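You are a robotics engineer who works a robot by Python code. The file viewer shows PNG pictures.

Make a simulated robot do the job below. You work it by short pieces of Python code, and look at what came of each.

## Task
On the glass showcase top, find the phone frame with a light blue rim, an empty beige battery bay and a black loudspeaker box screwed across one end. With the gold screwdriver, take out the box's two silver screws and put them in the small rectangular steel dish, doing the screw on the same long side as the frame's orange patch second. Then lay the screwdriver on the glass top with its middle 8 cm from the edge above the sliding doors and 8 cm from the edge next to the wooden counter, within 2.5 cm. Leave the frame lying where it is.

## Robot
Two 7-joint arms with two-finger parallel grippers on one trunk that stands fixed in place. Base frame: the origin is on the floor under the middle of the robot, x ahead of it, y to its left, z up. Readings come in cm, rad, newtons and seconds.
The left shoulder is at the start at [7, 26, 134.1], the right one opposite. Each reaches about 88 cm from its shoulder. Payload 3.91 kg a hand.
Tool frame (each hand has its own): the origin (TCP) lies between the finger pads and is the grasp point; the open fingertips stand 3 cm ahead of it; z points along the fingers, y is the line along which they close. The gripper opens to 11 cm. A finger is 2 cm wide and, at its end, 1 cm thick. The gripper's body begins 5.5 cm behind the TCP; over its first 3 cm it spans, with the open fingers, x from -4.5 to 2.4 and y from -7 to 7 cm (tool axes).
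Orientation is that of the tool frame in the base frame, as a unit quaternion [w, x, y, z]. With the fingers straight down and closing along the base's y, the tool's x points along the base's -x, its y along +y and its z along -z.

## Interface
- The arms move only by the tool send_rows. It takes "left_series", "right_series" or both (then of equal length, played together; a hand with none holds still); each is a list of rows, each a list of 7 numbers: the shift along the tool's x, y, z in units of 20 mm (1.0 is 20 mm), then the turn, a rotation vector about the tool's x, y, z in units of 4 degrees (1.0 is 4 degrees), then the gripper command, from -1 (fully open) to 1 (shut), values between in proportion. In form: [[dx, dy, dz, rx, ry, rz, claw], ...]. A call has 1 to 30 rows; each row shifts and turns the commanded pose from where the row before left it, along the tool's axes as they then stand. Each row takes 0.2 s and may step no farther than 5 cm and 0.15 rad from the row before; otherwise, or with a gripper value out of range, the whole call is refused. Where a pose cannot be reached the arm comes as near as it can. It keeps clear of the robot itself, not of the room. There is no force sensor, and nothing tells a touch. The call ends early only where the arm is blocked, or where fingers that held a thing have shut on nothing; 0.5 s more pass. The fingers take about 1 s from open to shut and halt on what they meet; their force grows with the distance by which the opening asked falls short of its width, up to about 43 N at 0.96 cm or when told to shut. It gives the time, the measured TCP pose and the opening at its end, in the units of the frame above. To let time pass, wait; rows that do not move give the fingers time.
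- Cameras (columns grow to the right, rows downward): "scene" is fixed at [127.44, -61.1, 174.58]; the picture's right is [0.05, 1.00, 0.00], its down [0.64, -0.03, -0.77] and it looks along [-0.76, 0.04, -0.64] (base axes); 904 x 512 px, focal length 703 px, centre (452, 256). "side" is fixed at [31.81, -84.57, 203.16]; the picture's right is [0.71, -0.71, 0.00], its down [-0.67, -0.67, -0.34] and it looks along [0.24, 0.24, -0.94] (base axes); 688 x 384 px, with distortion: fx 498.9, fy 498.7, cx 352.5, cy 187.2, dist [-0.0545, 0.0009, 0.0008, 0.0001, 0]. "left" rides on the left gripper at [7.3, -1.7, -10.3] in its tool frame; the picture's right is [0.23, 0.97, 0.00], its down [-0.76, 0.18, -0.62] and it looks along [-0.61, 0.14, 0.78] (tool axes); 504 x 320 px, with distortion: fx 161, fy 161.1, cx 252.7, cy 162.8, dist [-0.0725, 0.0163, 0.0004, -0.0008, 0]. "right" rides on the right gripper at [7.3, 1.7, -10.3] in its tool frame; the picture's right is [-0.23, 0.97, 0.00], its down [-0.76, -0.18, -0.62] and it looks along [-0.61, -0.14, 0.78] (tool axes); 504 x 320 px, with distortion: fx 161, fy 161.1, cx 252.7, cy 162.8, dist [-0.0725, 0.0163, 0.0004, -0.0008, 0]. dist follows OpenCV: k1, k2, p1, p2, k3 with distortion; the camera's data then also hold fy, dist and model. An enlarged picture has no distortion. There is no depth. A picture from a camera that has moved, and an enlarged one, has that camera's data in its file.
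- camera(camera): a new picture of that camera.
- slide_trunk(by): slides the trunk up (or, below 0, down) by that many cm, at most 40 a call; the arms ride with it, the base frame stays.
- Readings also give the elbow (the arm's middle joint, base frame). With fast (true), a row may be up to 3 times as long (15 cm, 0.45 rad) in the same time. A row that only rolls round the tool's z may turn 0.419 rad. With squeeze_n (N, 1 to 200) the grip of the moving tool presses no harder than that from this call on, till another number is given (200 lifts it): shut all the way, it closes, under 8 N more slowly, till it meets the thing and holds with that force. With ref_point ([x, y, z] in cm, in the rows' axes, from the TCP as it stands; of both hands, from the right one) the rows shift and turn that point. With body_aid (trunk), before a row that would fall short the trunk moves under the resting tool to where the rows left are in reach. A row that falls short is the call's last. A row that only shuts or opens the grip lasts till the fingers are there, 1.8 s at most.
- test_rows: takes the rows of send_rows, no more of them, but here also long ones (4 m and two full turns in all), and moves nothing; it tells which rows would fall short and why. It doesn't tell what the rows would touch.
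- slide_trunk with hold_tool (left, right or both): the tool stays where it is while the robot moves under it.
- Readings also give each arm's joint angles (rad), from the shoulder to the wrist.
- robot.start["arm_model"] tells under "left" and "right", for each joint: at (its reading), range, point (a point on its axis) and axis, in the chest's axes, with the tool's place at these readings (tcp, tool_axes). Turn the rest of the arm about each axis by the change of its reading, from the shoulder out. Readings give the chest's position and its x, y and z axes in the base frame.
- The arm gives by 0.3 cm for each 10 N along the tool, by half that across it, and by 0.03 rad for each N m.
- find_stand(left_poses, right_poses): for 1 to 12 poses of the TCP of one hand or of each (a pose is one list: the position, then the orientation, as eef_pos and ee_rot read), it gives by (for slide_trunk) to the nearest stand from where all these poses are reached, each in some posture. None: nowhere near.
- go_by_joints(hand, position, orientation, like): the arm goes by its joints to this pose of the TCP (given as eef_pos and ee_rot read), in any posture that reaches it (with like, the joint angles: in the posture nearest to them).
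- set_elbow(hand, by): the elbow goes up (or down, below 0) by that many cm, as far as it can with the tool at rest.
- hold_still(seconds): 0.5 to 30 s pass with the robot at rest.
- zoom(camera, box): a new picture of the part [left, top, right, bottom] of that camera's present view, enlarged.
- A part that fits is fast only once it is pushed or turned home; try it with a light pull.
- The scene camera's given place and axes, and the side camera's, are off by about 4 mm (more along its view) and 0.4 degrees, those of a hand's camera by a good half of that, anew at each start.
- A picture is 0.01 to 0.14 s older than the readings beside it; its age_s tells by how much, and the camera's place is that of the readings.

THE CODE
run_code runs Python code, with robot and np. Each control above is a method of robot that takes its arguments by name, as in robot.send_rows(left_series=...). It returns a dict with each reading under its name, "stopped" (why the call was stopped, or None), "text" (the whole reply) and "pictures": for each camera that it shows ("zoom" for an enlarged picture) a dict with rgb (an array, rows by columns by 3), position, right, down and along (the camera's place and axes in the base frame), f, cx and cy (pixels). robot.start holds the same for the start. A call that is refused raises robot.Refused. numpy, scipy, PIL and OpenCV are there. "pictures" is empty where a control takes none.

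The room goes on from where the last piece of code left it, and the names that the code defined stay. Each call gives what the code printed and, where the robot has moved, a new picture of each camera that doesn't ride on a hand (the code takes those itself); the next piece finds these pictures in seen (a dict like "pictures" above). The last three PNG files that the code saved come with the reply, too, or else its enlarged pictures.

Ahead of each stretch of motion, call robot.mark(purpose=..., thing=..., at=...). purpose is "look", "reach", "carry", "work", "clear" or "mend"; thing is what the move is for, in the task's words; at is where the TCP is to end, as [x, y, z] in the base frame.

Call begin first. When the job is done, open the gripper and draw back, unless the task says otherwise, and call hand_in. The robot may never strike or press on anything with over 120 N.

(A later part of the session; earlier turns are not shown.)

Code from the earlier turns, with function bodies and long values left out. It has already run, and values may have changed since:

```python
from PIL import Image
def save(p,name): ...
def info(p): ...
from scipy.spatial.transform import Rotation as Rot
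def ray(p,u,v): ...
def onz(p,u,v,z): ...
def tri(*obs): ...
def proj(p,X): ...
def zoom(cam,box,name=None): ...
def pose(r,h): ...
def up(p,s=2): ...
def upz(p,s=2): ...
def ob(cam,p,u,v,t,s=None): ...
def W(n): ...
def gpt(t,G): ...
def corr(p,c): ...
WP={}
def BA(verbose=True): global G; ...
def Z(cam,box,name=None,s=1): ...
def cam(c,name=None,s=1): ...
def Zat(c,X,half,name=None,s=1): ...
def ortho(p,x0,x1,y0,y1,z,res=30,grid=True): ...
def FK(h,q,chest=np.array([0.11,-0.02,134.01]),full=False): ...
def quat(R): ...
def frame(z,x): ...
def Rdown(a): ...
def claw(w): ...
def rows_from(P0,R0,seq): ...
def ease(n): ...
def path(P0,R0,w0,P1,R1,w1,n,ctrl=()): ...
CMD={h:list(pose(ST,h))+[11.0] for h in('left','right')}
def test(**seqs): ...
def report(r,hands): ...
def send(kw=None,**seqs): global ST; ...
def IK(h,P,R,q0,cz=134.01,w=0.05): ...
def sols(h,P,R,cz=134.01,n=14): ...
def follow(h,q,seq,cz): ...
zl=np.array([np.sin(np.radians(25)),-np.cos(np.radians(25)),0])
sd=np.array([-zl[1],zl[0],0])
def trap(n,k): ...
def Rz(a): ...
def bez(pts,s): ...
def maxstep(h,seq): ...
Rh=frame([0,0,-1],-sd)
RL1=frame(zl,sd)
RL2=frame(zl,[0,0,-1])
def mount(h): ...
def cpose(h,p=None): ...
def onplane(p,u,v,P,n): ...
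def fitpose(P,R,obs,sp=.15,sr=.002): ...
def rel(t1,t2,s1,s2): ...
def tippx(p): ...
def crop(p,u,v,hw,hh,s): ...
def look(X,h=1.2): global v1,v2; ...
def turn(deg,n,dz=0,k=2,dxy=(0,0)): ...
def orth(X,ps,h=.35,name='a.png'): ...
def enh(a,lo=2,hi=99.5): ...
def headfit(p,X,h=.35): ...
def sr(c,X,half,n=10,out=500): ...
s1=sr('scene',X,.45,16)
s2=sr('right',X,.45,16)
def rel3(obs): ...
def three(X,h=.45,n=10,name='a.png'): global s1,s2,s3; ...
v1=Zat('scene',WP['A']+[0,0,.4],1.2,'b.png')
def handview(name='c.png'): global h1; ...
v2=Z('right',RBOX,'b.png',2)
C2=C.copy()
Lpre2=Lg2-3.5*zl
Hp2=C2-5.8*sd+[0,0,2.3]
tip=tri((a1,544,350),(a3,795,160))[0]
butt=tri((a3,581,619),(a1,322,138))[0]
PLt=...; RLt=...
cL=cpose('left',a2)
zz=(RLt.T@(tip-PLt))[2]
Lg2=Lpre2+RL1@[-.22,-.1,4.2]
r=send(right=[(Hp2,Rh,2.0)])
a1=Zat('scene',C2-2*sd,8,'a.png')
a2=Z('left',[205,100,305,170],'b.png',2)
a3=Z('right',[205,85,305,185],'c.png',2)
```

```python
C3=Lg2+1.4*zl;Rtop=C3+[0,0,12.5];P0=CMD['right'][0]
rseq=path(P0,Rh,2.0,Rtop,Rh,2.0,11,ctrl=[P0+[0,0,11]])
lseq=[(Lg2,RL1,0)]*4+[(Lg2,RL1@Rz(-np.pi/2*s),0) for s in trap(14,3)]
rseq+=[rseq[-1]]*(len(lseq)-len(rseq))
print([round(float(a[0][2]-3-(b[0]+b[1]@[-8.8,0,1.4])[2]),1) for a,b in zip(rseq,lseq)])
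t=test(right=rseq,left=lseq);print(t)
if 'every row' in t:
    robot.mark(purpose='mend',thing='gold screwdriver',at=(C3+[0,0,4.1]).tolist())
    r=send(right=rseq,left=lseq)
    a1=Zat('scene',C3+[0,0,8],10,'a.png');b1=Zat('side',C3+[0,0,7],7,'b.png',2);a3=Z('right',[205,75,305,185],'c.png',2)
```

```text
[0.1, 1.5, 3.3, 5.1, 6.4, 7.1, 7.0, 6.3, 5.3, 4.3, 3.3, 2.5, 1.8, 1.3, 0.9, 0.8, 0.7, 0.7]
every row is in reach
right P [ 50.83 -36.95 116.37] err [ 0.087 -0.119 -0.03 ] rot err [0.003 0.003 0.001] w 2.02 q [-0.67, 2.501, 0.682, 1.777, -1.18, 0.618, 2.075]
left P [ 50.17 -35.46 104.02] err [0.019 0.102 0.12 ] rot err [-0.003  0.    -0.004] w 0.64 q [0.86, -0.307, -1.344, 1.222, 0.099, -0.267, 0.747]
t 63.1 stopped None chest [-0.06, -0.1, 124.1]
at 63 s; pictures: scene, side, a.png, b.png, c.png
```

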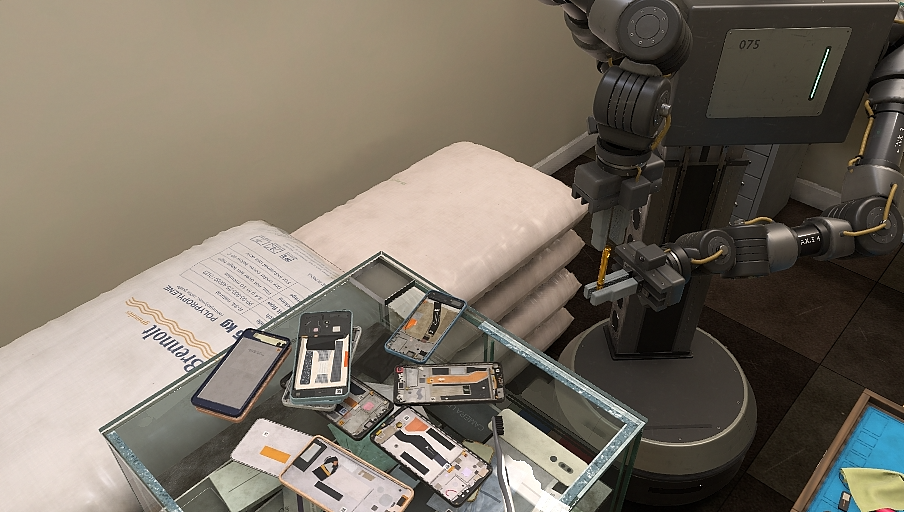

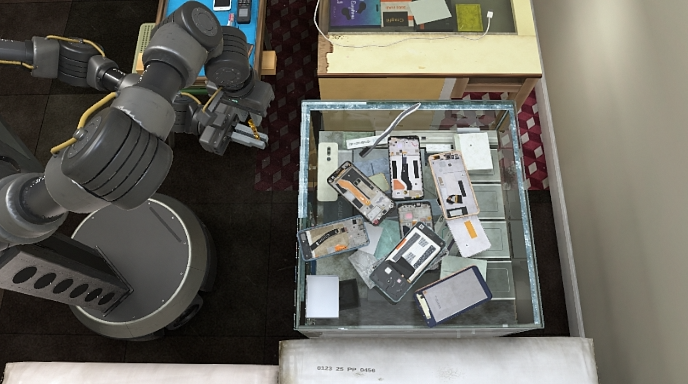

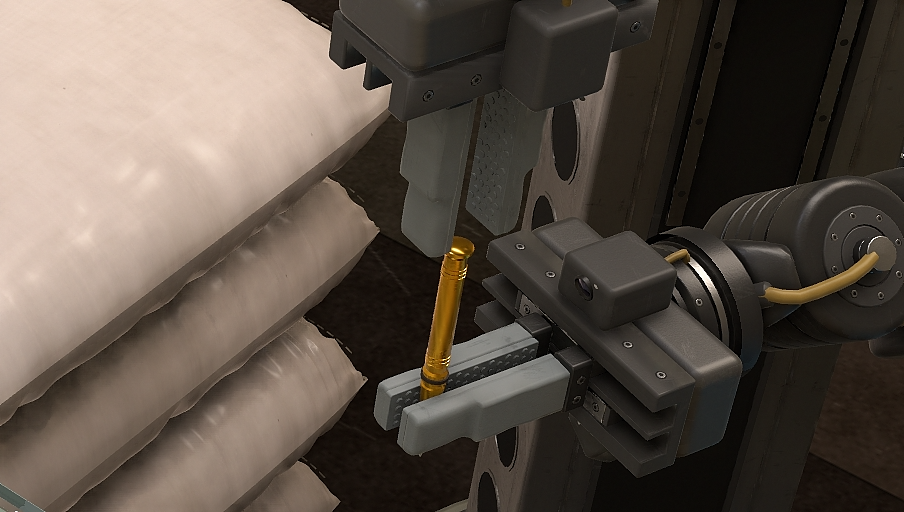

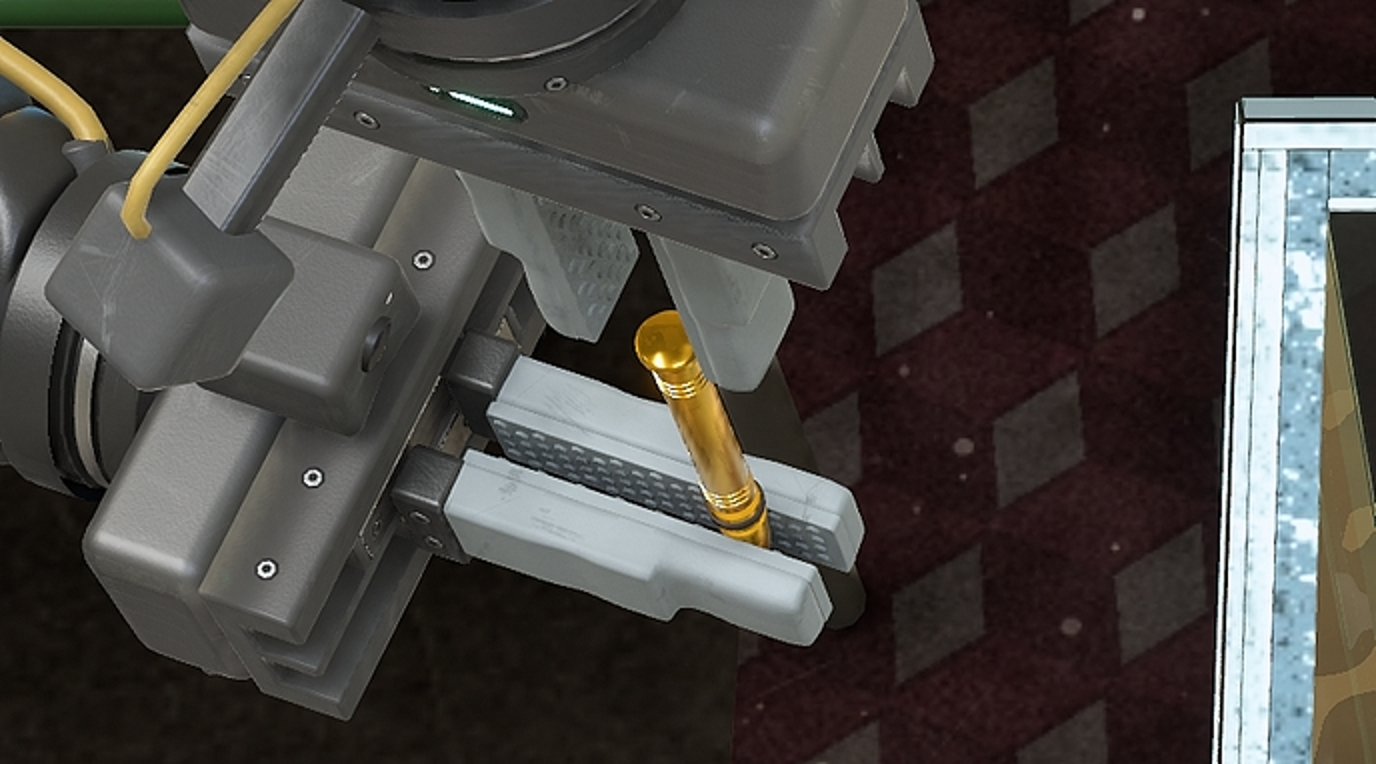

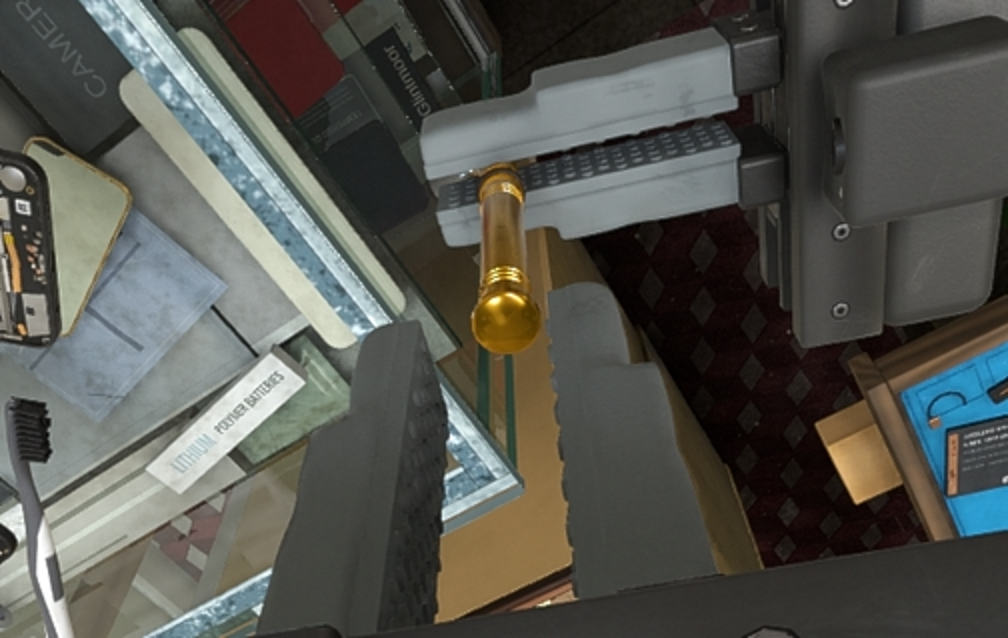

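```python
Pt,Rt=fitpose(Rtop,Rot.from_rotvec([.003,.002,.001]).as_matrix()@Rh,[(a1,-1,-2,(428.5,96)),(a1,-1,-1,(476.5,80)),(a1,-1,2,(635,26.5)),(b1,1,-2,(764,250.5)),(b1,1,-1,(648,212)),(b1,1,1,(366,119))])
a2=Z('left',[205,100,305,170],None,2)
butt=tri((a1,462,246),(b1,664,339));ring=tri((a1,434,378),(b1,740,504));tipX=tri((a1,420,457),(a2,562,138))
for X,e in (butt,ring,tipX):print(X,np.round(e,3),'R',Rt.T@(X-Pt))
cR=cpose('right',a3);print('butt by hand cam',cR[1].T@(onplane(a3,506.5,323,cR[0]+cR[1][:,2]*(Rt.T@(butt[0]-Pt))[2],cR[1][:,2])-cR[0]))
cL=cpose('left',a2)
for uv in((562,138),(501,364)):print(cL[1].T@(onplane(a2,*uv,cL[0]+cL[1][:,2]*1.35,cL[1][:,2])-cL[0]))
PLt,RLt=fitpose(Lg2,RL2,[(a1,-1,-2,(520.5,247)),(a1,-1,-1,(550.5,274.5)),(a1,-1,1,(628,344.5)),(a1,-1,2,(661,375)),(b1,-1,-2,(267,568)),(b1,-1,-1,(313,477.5)),(b1,-1,1,(423,259))],sr=.004)
for X in (butt[0],ring[0]):print('L',RLt.T@(X-PLt))
print('left centre in R',Rt.T@(PLt+RLt@[0,0,1.35]-Pt))
```

```text
fit [ 0.119  0.053  0.027  0.001  0.001 -0.   ] res [ 0.4 -0.5  0.1 -0.5  0.1  0.7  0.4 -0.1 -0.3  0.   0.3  0.6]
[ 50.697 -36.502 112.345] [0.012 0.012] R [0.028 0.299 4.083]
[ 50.78  -36.666 105.511] [0.014 0.014] R [ 0.015  0.081 10.917]
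[ 50.691 -36.689 101.161] [0.138 0.138] R [ 0.101  0.076 15.267]
butt by hand cam [0.076 0.259 4.083]
[2.595 0.002 1.35 ]
[0.345 0.019 1.35 ]
fit [-0.028  0.255  0.028 -0.    -0.    -0.005] res [-0.5 -0.6  0.3 -0.4  0.3  0.3  1.  -0.1  0.2  0.9  0.4 -0.1  0.5  0.3]
L [-8.417  0.024  1.327]
L [-1.582  0.03   1.509]
left centre in R [ 0.042  0.232 12.5  ]
at 63 s; pictures: 553_zoom.png
```

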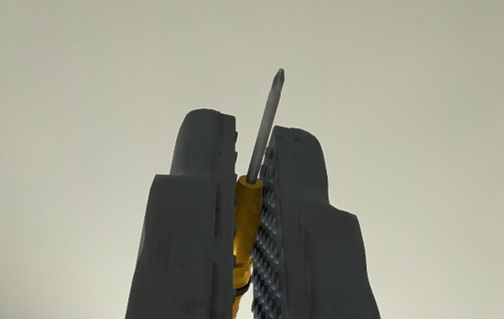

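```python
Pax=Rtop+Rt@[.04,.15,8.42]
r=send(right=path(*CMD['right'],Pax,Rh,2.0,8))
a1=Zat('scene',C3+[0,0,6],7,'a.png');b1=Zat('side',C3+[0,0,7],7,'b.png',2);a3=Z('right',[205,95,305,205],'c.png',2)
```

```text
right P [ 50.68 -36.67 107.99] err [0.062 0.007 0.009] rot err [0.003 0.003 0.001] w 2.02 q [-0.82, 2.457, 0.67, 1.859, -1.059, 0.436, 2.162]
t 64.9 stopped None chest [-0.06, -0.1, 124.1]
at 65 s; pictures: scene, side, a.png, b.png, c.png
```

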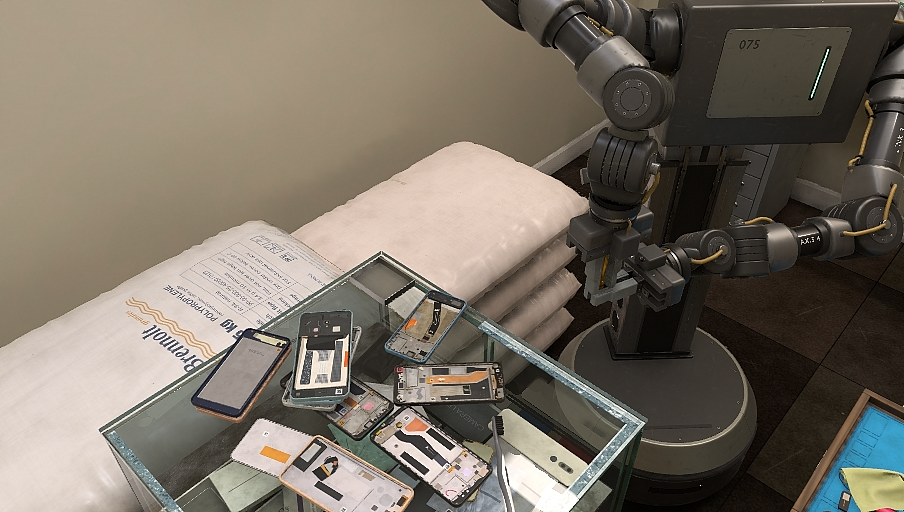

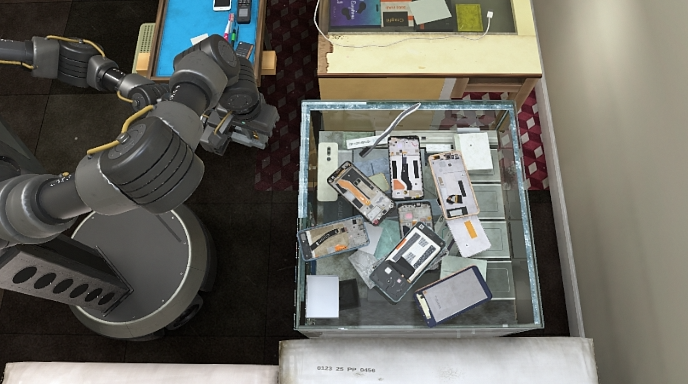

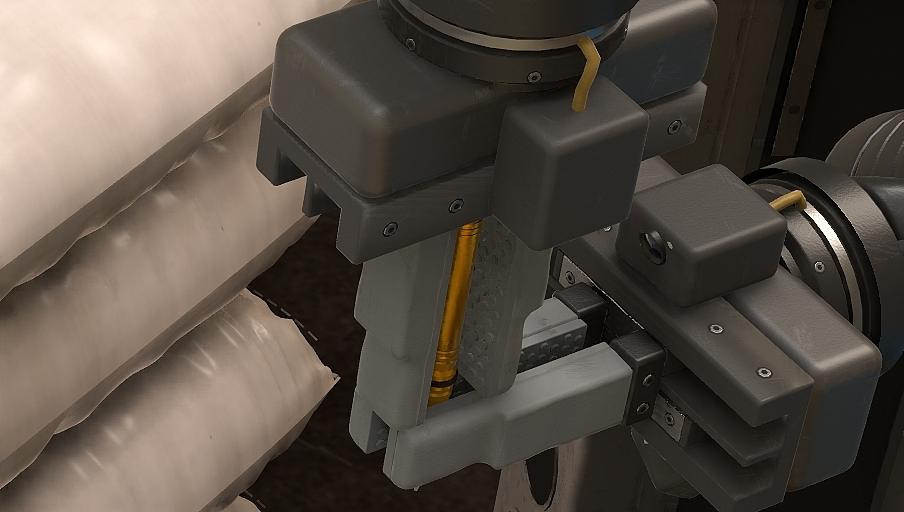

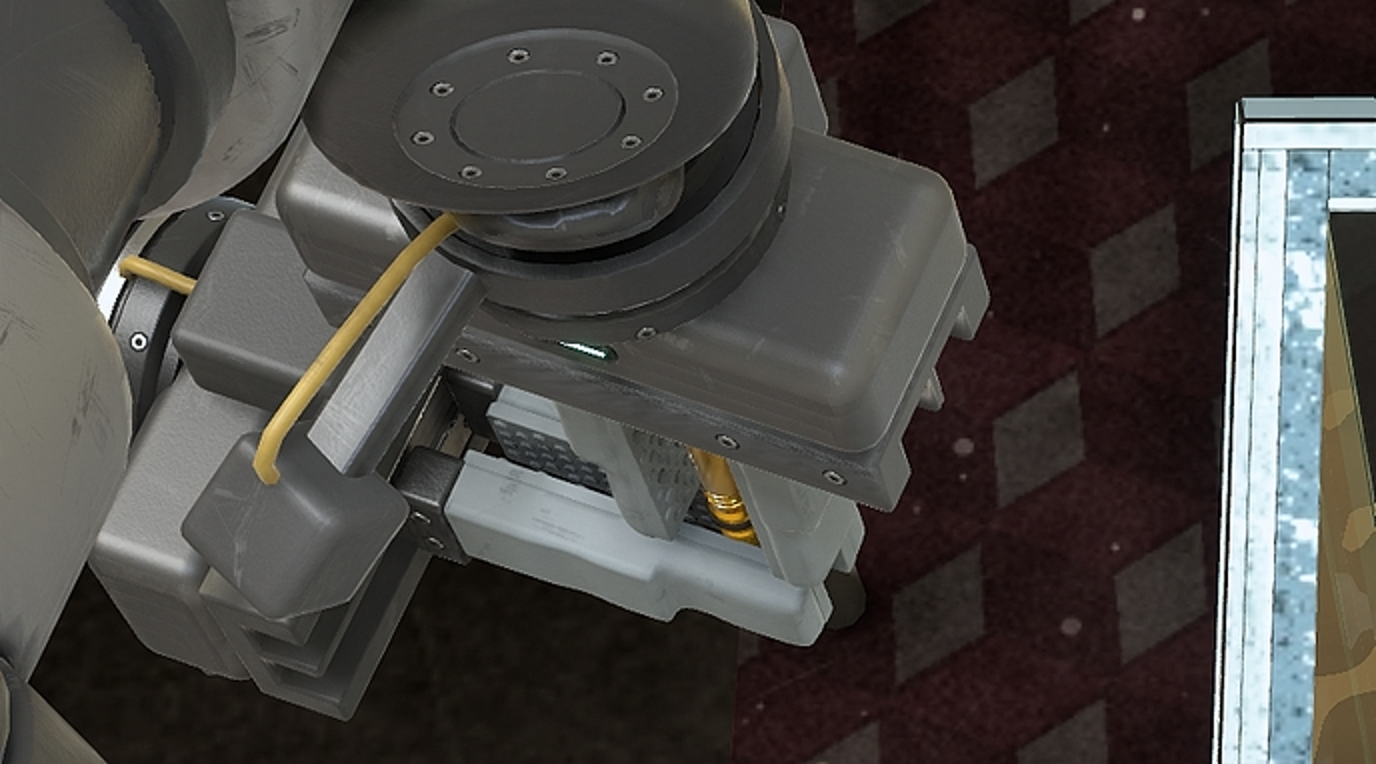

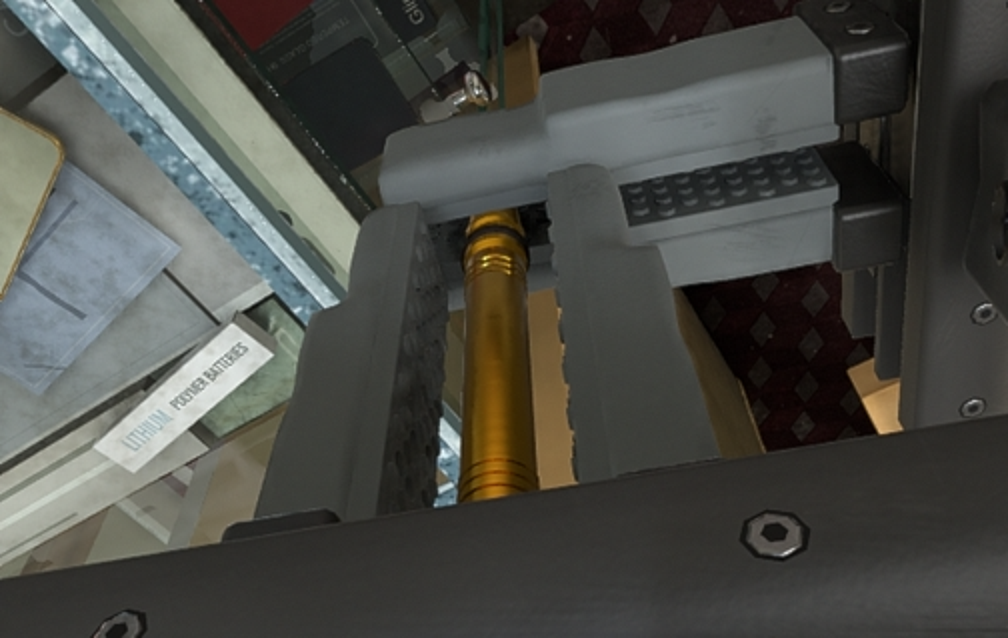

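```python
Pt,Rt=fitpose(Pax,Rot.from_rotvec([.003,.002,.001]).as_matrix()@Rh,[(a1,-1,-2,(390.5,229)),(a1,-1,-1,(456.5,205.5)),(a1,-1,2,(674.5,127)),(b1,1,-2,(834,477)),(b1,1,-1,(727,441.5)),(b1,1,1,(466,355))])
for X in (butt[0],ring[0],tipX[0],tri((a1,441,376),(b1,737,512))[0]):print('R',Rt.T@(X-Pt))
e=Rt.T@((butt[0]+ring[0])/2-Pt);print(e)
P1=Pax+Rt@[np.clip(e[0]*.7,-.1,.1) if abs(e[0])>.05 else 0,0,0]
r=send(right=[(P1,Rh,2.0),(P1,Rh,0),(P1,Rh,0)] if abs(e[0])>.05 else [(P1,Rh,0),(P1,Rh,0)]);print(r['left_grip_width'])
a1=Zat('scene',C3+[0,0,6],7,'a.png');a3=Z('right',[205,95,305,205],'c.png',2)
cL=cpose('left');bl=sr('left',cL[0]+cL[1]@[2.3,0,1.35],.5,8);Image.fromarray(enh(bl['rgb'],.3)).save('b.png')
```

```text
fit [ 0.078  0.091  0.033  0.     0.    -0.   ] res [ 0.6  0.2 -0.1 -0.  -0.8 -0.1 -0.3 -0.  -0.7 -0.2  0.8  0.1]
R [-0.035  0.092 -4.331]
R [-0.045 -0.117  2.503]
R [ 0.043 -0.116  6.853]
R [0.026 0.026 2.666]
[-0.04  -0.012 -0.914]
right P [ 50.63 -36.65 107.98] err [ 0.012  0.027 -0.001] rot err [0.004 0.001 0.001] w 0.99 q [-0.819, 2.456, 0.67, 1.862, -1.059, 0.435, 2.164]
t 65.7 stopped None chest [-0.07, -0.09, 124.1]
0.64
at 66 s; pictures: scene, side, a.png, c.png, b.png
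```

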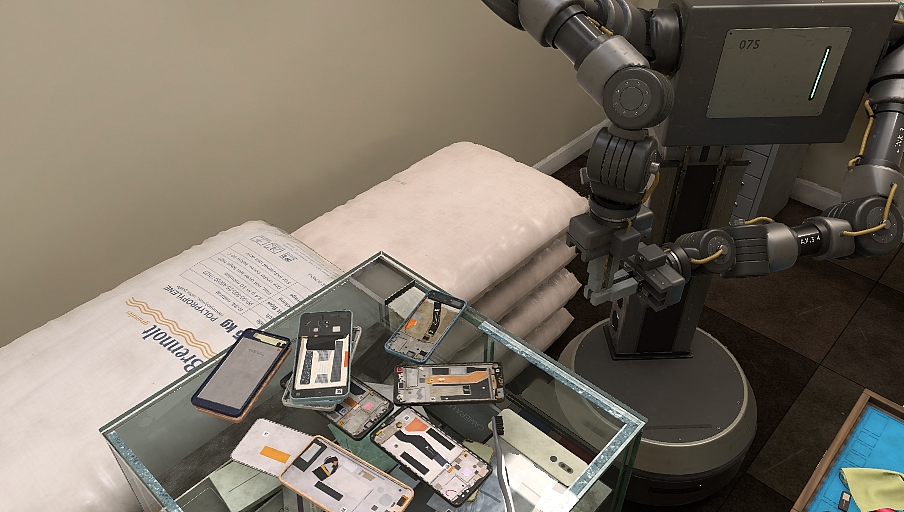

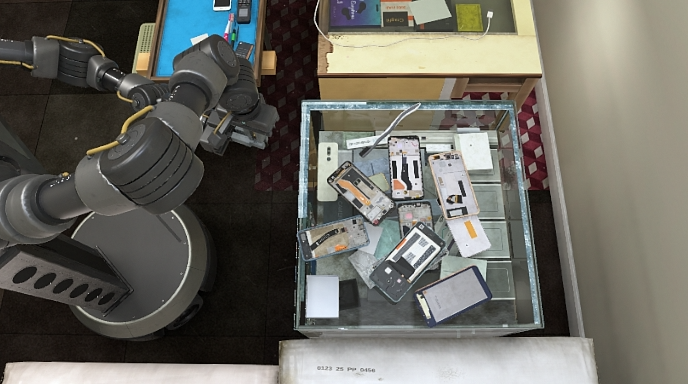

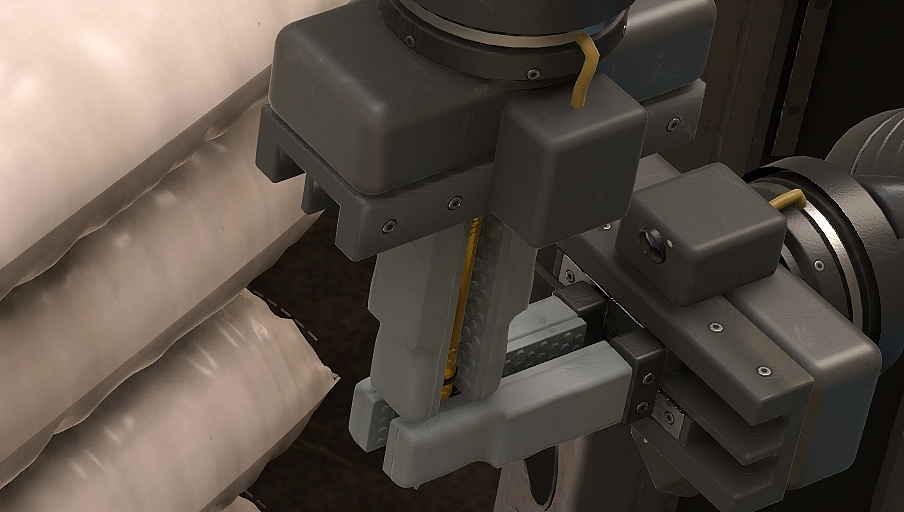

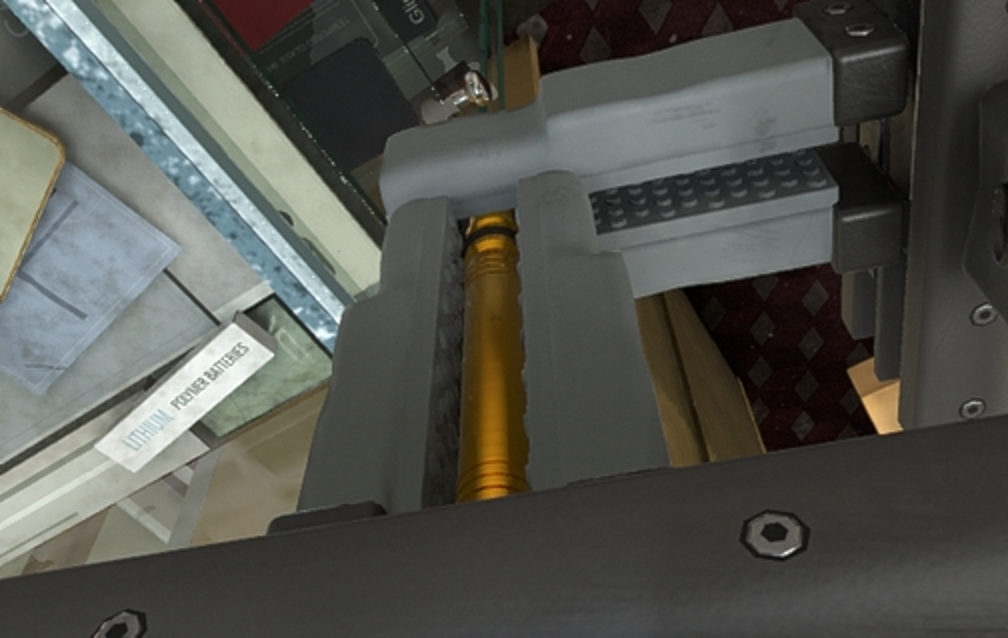

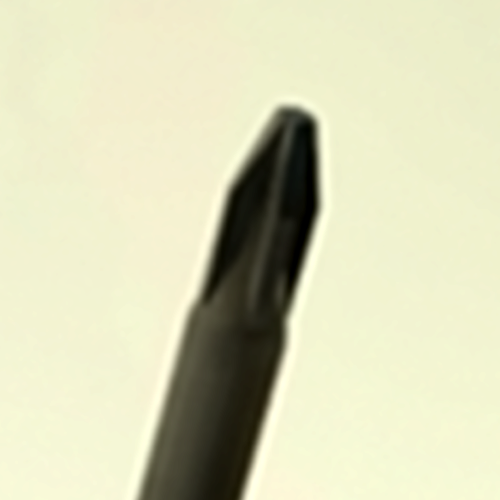

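```python
Lback=Lg2-7*zl
robot.mark(purpose='clear',thing='gold screwdriver',at=Lback.tolist())
r=send(left=[(Lg2,RL2,2.6)]+path(Lg2,RL2,2.6,Lback-[0,0,.3],RL2,2.6,5))
TZ=6.93;ANG=161;RA=Rdown(ANG);PA=WP['A']+[0,-.03,TZ+0.45]
robot.mark(purpose='carry',thing='gold screwdriver',at=PA.tolist())
seq=path(*CMD['right'],PA,RA,0,13,ctrl=[PA+[0,0,5]])
t=test(right=seq);print(t,r['right_grip_width'])
if 'every row' in t and r['right_grip_width']>.7:
    r=send(right=seq);print([l for l in r['text'].split('\n') if 'allow' in l])
    three(WP['A']+[0,0,.2],h=.55);a3=Z('right',[205,95,305,205],'c.png',2)
```

```text
left P [ 47.11 -29.29 103.81] err [-0.083 -0.072  0.21 ] rot err [-0.002  0.002 -0.003] w 2.56 q [0.806, -0.126, -1.372, 1.545, 0.124, -0.4, 0.721]
t 67.7 stopped None chest [-0.07, -0.11, 124.08]
every row is in reach 0.99
right P [ 42.81 -58.36 102.82] err [-0.02  -0.005 -0.118] rot err [0.004 0.001 0.002] w 0.99 q [-0.632, 2.032, 0.339, 1.695, -1.18, 0.325, 2.307]
t 70.7 stopped None chest [0.14, -0.02, 124.14]
["right joints allow a turn about the tool's z of: [0.698, -5.585]"]
at 71 s; pictures: scene, side, a.png, c.png
```

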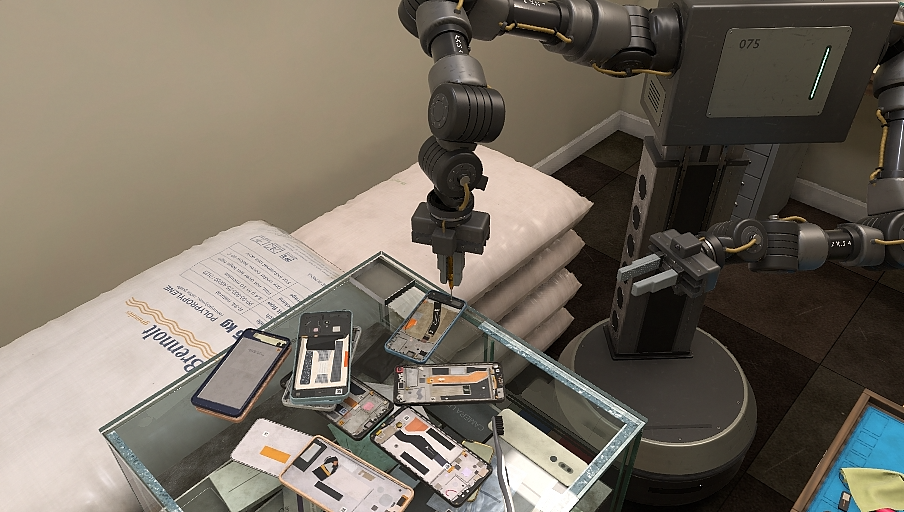

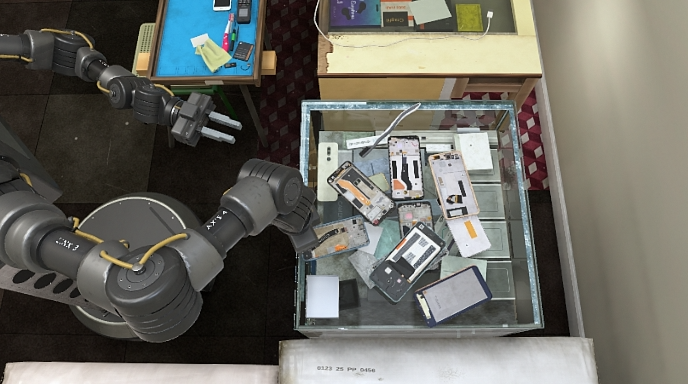

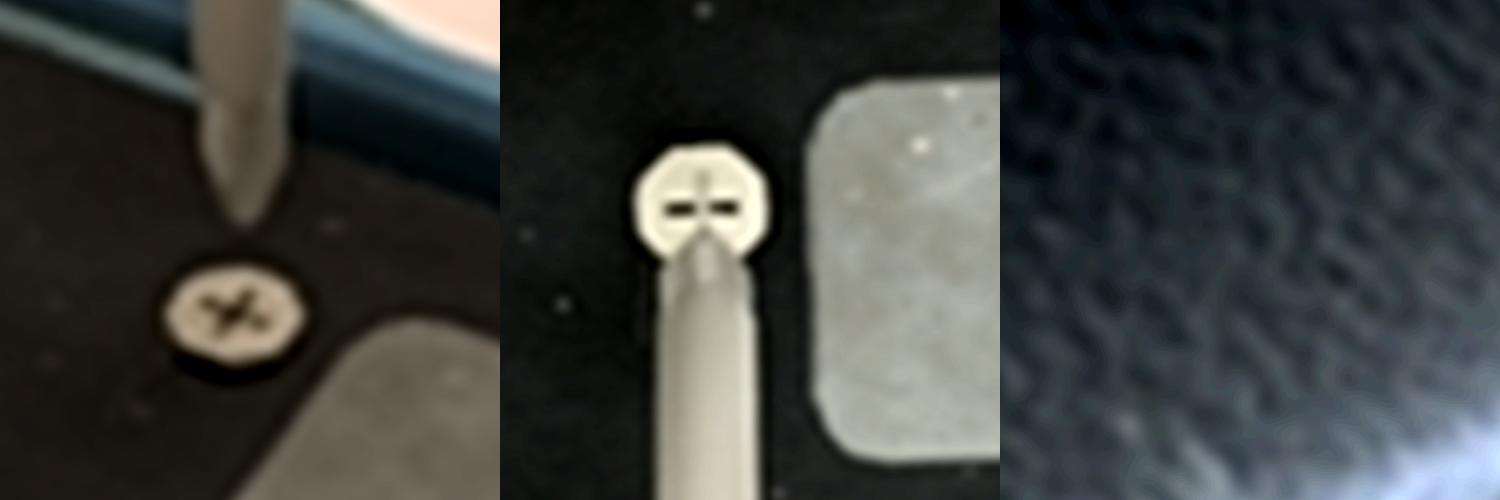

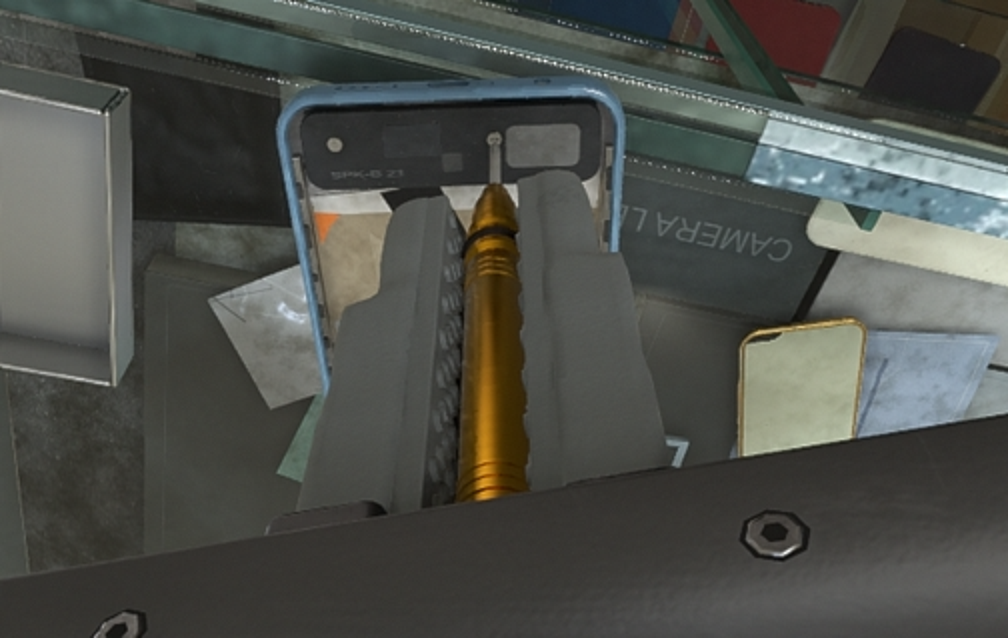

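```python
d=rel3([(s1,(245,227),(236,313)),(s2,(206,236),(202,207))])
c=cpose('right');tt=c[1].T@(onplane(s2,206,236,c[0]+TZ*c[1][:,2],c[1][:,2])-c[0]);print('tip in tool',tt)
o,dd=ray(s2,206,236);TIPRAY=np.array([dd@s2['right'],dd@s2['down']])/(dd@s2['along'])
p=cam('right');u,v=proj(p,o+dd*18);RBOX=[u-16,v-10,u+16,v+10]
OFF=np.array([tt[0],tt[1]*.5,0])
P0,R0,_=CMD['right'];Pc=P0-d*[.5,.7,1];print(Pc)
robot.mark(purpose='work',thing='first silver screw of the loudspeaker box',at=(Pc-[0,0,.28]).tolist())
r=send(right=[(Pc+[0,0,.1],R0,0),(Pc+[0,0,-.03],R0,0),(Pc-[0,0,.16],R0,0),(Pc-[0,0,.28],R0,0)])
def two(X,h=.45,n=8,name='a.png'):
    global s1,s2,v1,v2
    s1=sr('scene',X+[0,0,.1],h,n);p=cam('right');dd=p['along']+TIPRAY[0]*p['right']+TIPRAY[1]*p['down'];s2=sr('right',p['position']+dd/np.linalg.norm(dd)*18.9,h,n)
    v1=Zat('scene',X+[0,0,.4],1.2)
    Image.fromarray(np.hstack([enh(s1['rgb'],1,99.8),enh(s2['rgb'],1,99.8),v1['rgb'][6:506,50:750]])).save(name)
two(WP['A'])
```

```text
tip-screw [-0.024  0.022  0.236] [0.028 0.028] [0.029 0.029]
tip in tool [0.046 0.052 6.93 ]
[ 42.842 -58.37  102.702]
right P [ 42.87 -58.38 102.62] err [ 0.028 -0.01   0.198] rot err [ 0.002 -0.     0.004] w 0.99 q [-0.644, 2.03, 0.339, 1.695, -1.171, 0.319, 2.309]
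t 71.9 stopped None chest [0.05, 0.07, 124.09]
at 72 s; pictures: scene, side, a.png
```

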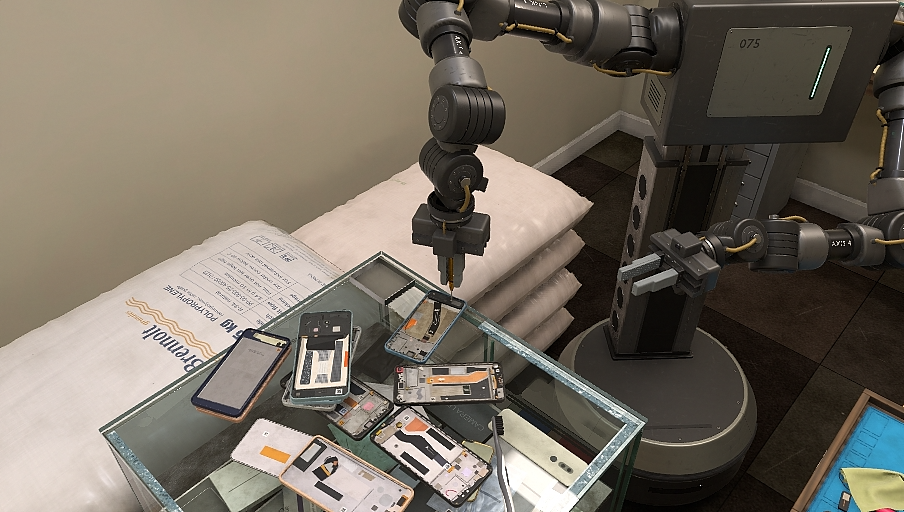

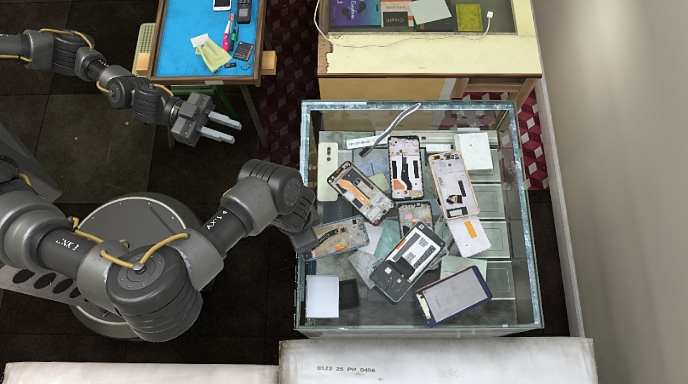

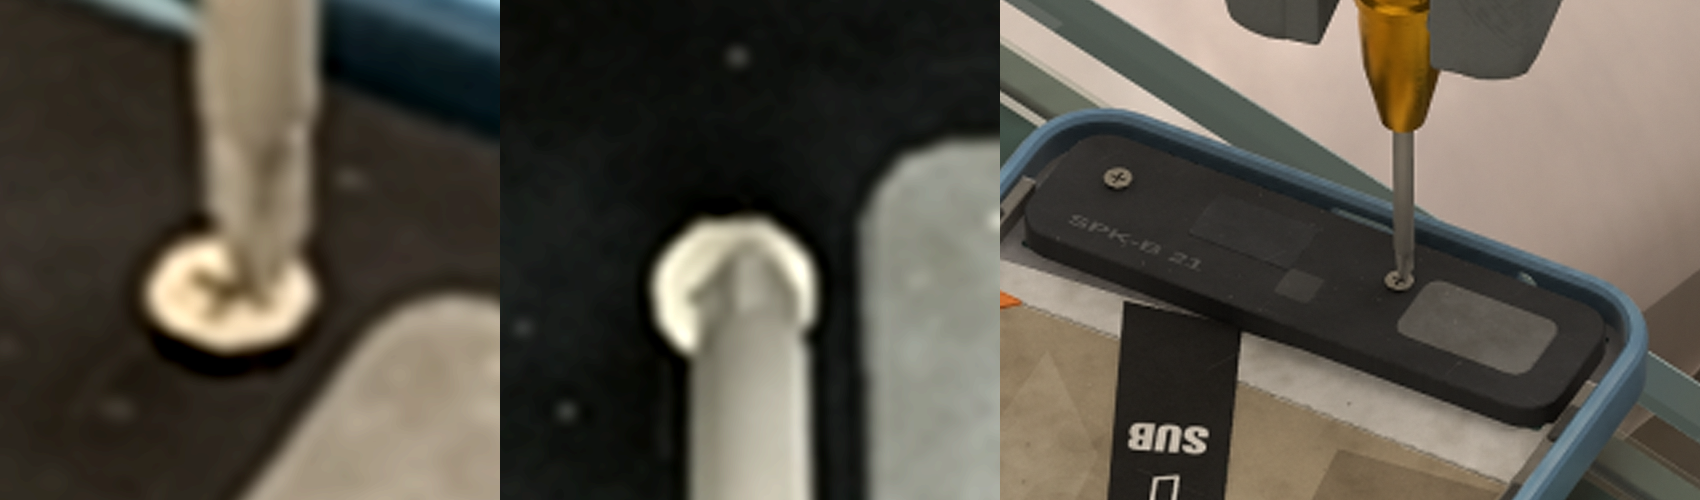

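```python
seq=turn(45,8,dxy=(.03,-.04));r=send(right=seq);ANG+=45
two(WP['A'])
```

```text
right P [ 42.89 -58.32 102.65] err [0.    0.054 0.228] rot err [-0.003 -0.003 -0.004] w 0.99 q [-0.609, 2.079, 0.239, 1.71, -1.086, 0.344, 1.566]
t 73.8 stopped None chest [0.05, 0.07, 124.09]
at 74 s; pictures: scene, side, a.png
```

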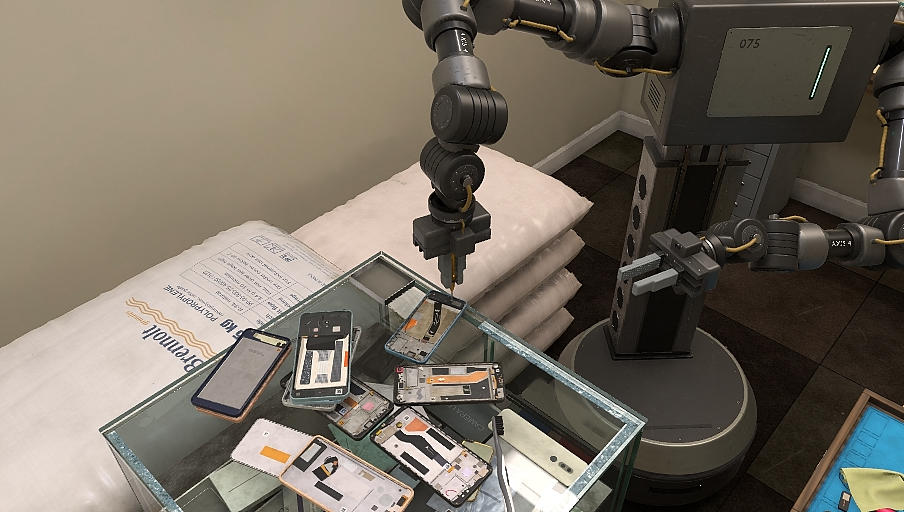

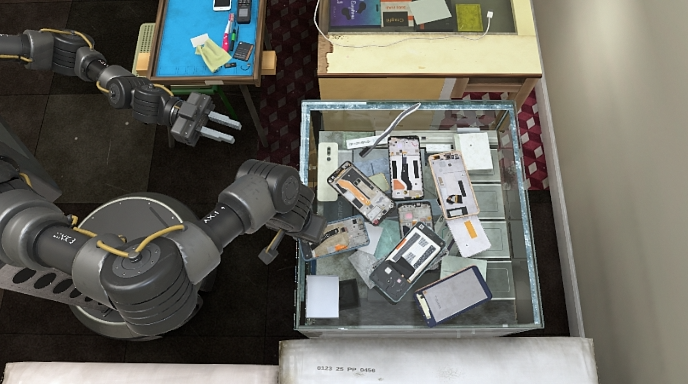

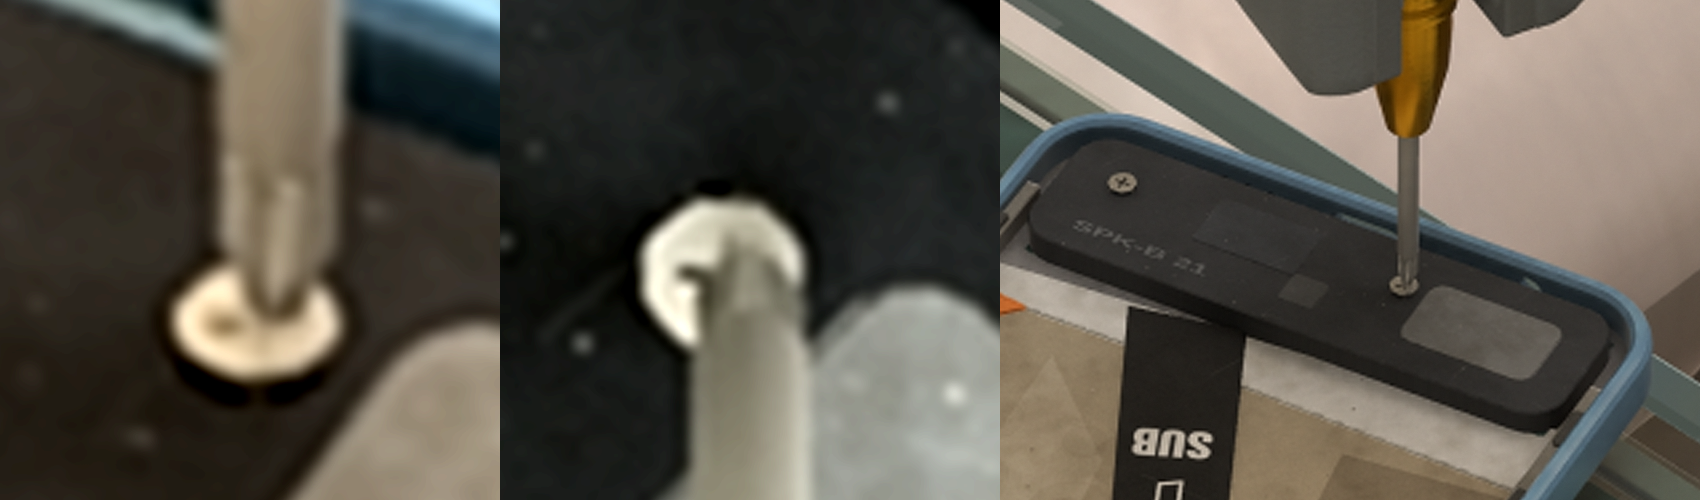

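```python
def roll(deg,n,k=2):
    P0,R0,_=CMD['right'];return [(P0,Rz(np.radians(deg*s))@R0,0) for s in trap(n,k)]
seq=roll(260,19);t=test(right=seq);print(t)
if 'every row' in t:
    r=send(right=seq);ANG+=260;print(ANG,[l for l in r['text'].split('\n') if 'allow' in l])
    two(WP['A'])
```

```text
every row is in reach
right P [ 42.94 -58.28 102.67] err [0.05  0.094 0.248] rot err [-0.004  0.001  0.002] w 0.99 q [-0.59, 2.412, -0.262, 1.77, -0.463, 0.489, -2.756]
t 78.1 stopped None chest [0.08, 0.02, 123.94]
466 ["right joints allow a turn about the tool's z of: [5.934, -0.349]"]
at 78 s; pictures: scene, side, a.png
```

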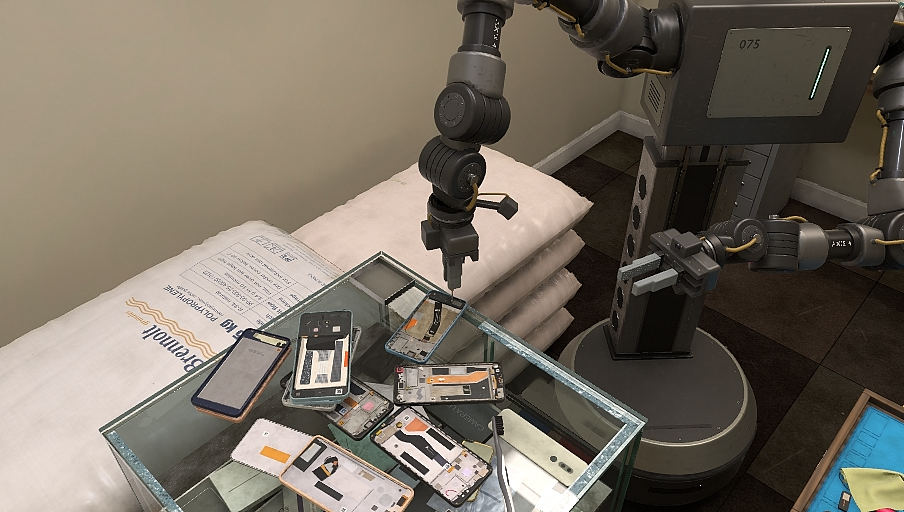

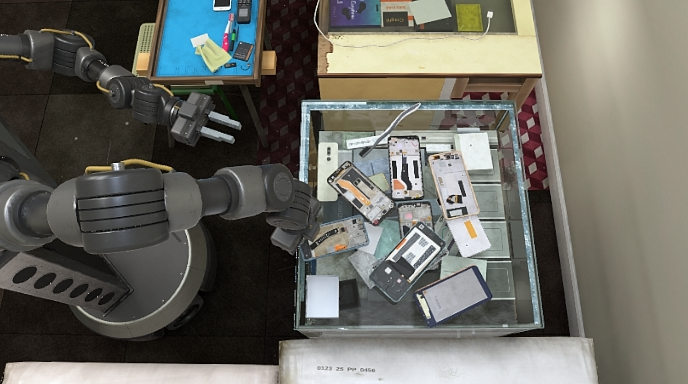

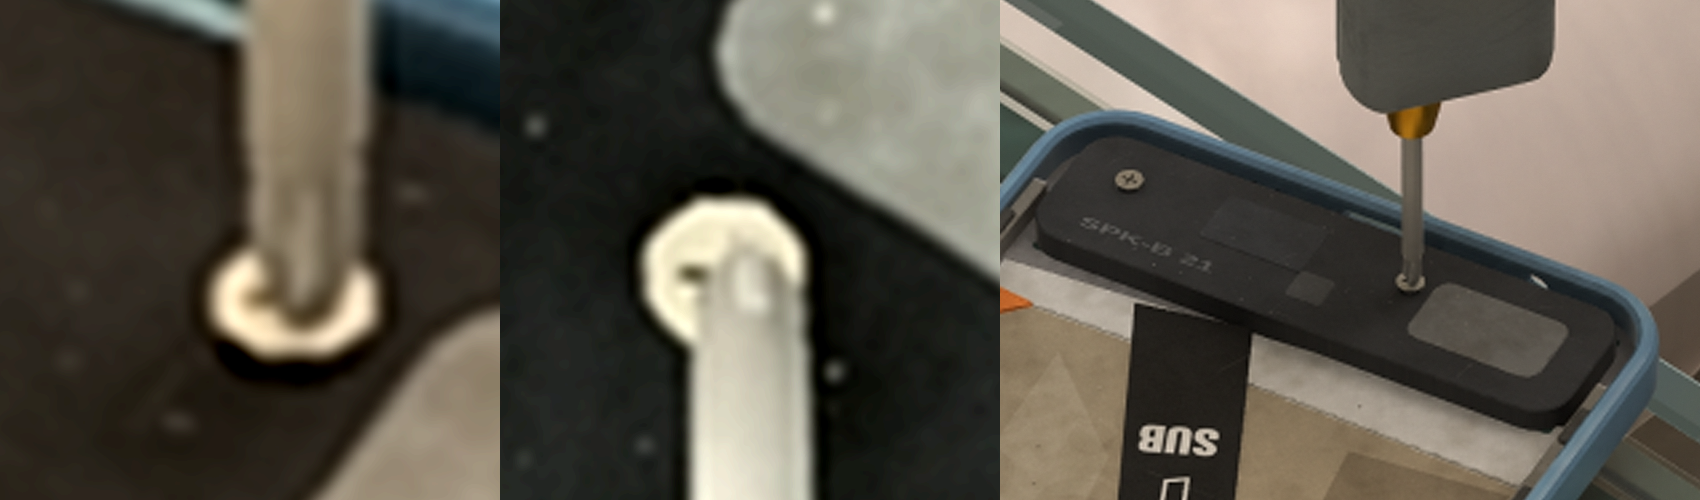

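```python
P0,R0,_=CMD['right'];ZP=P0[2]
r=send(right=[(P0+[0,0,.2],R0,0),(P0+[0,0,.45],R0,0),(P0+[0,0,.7],R0,0)])
two(WP['A']);print(headfit(v1,WP['A']+[0,.08,0])[0]-headfit(v1,WP['B']+[0,.08,0])[0])
```

```text
right P [ 42.86 -58.19 103.14] err [-0.03   0.184  0.018] rot err [ 0.001  0.002 -0.001] w 0.99 q [-0.578, 2.416, -0.267, 1.77, -0.466, 0.503, -2.754]
t 79.1 stopped None chest [0.11, -0.03, 123.93]
[1.626 2.855]
at 79 s; pictures: scene, side, a.png
```

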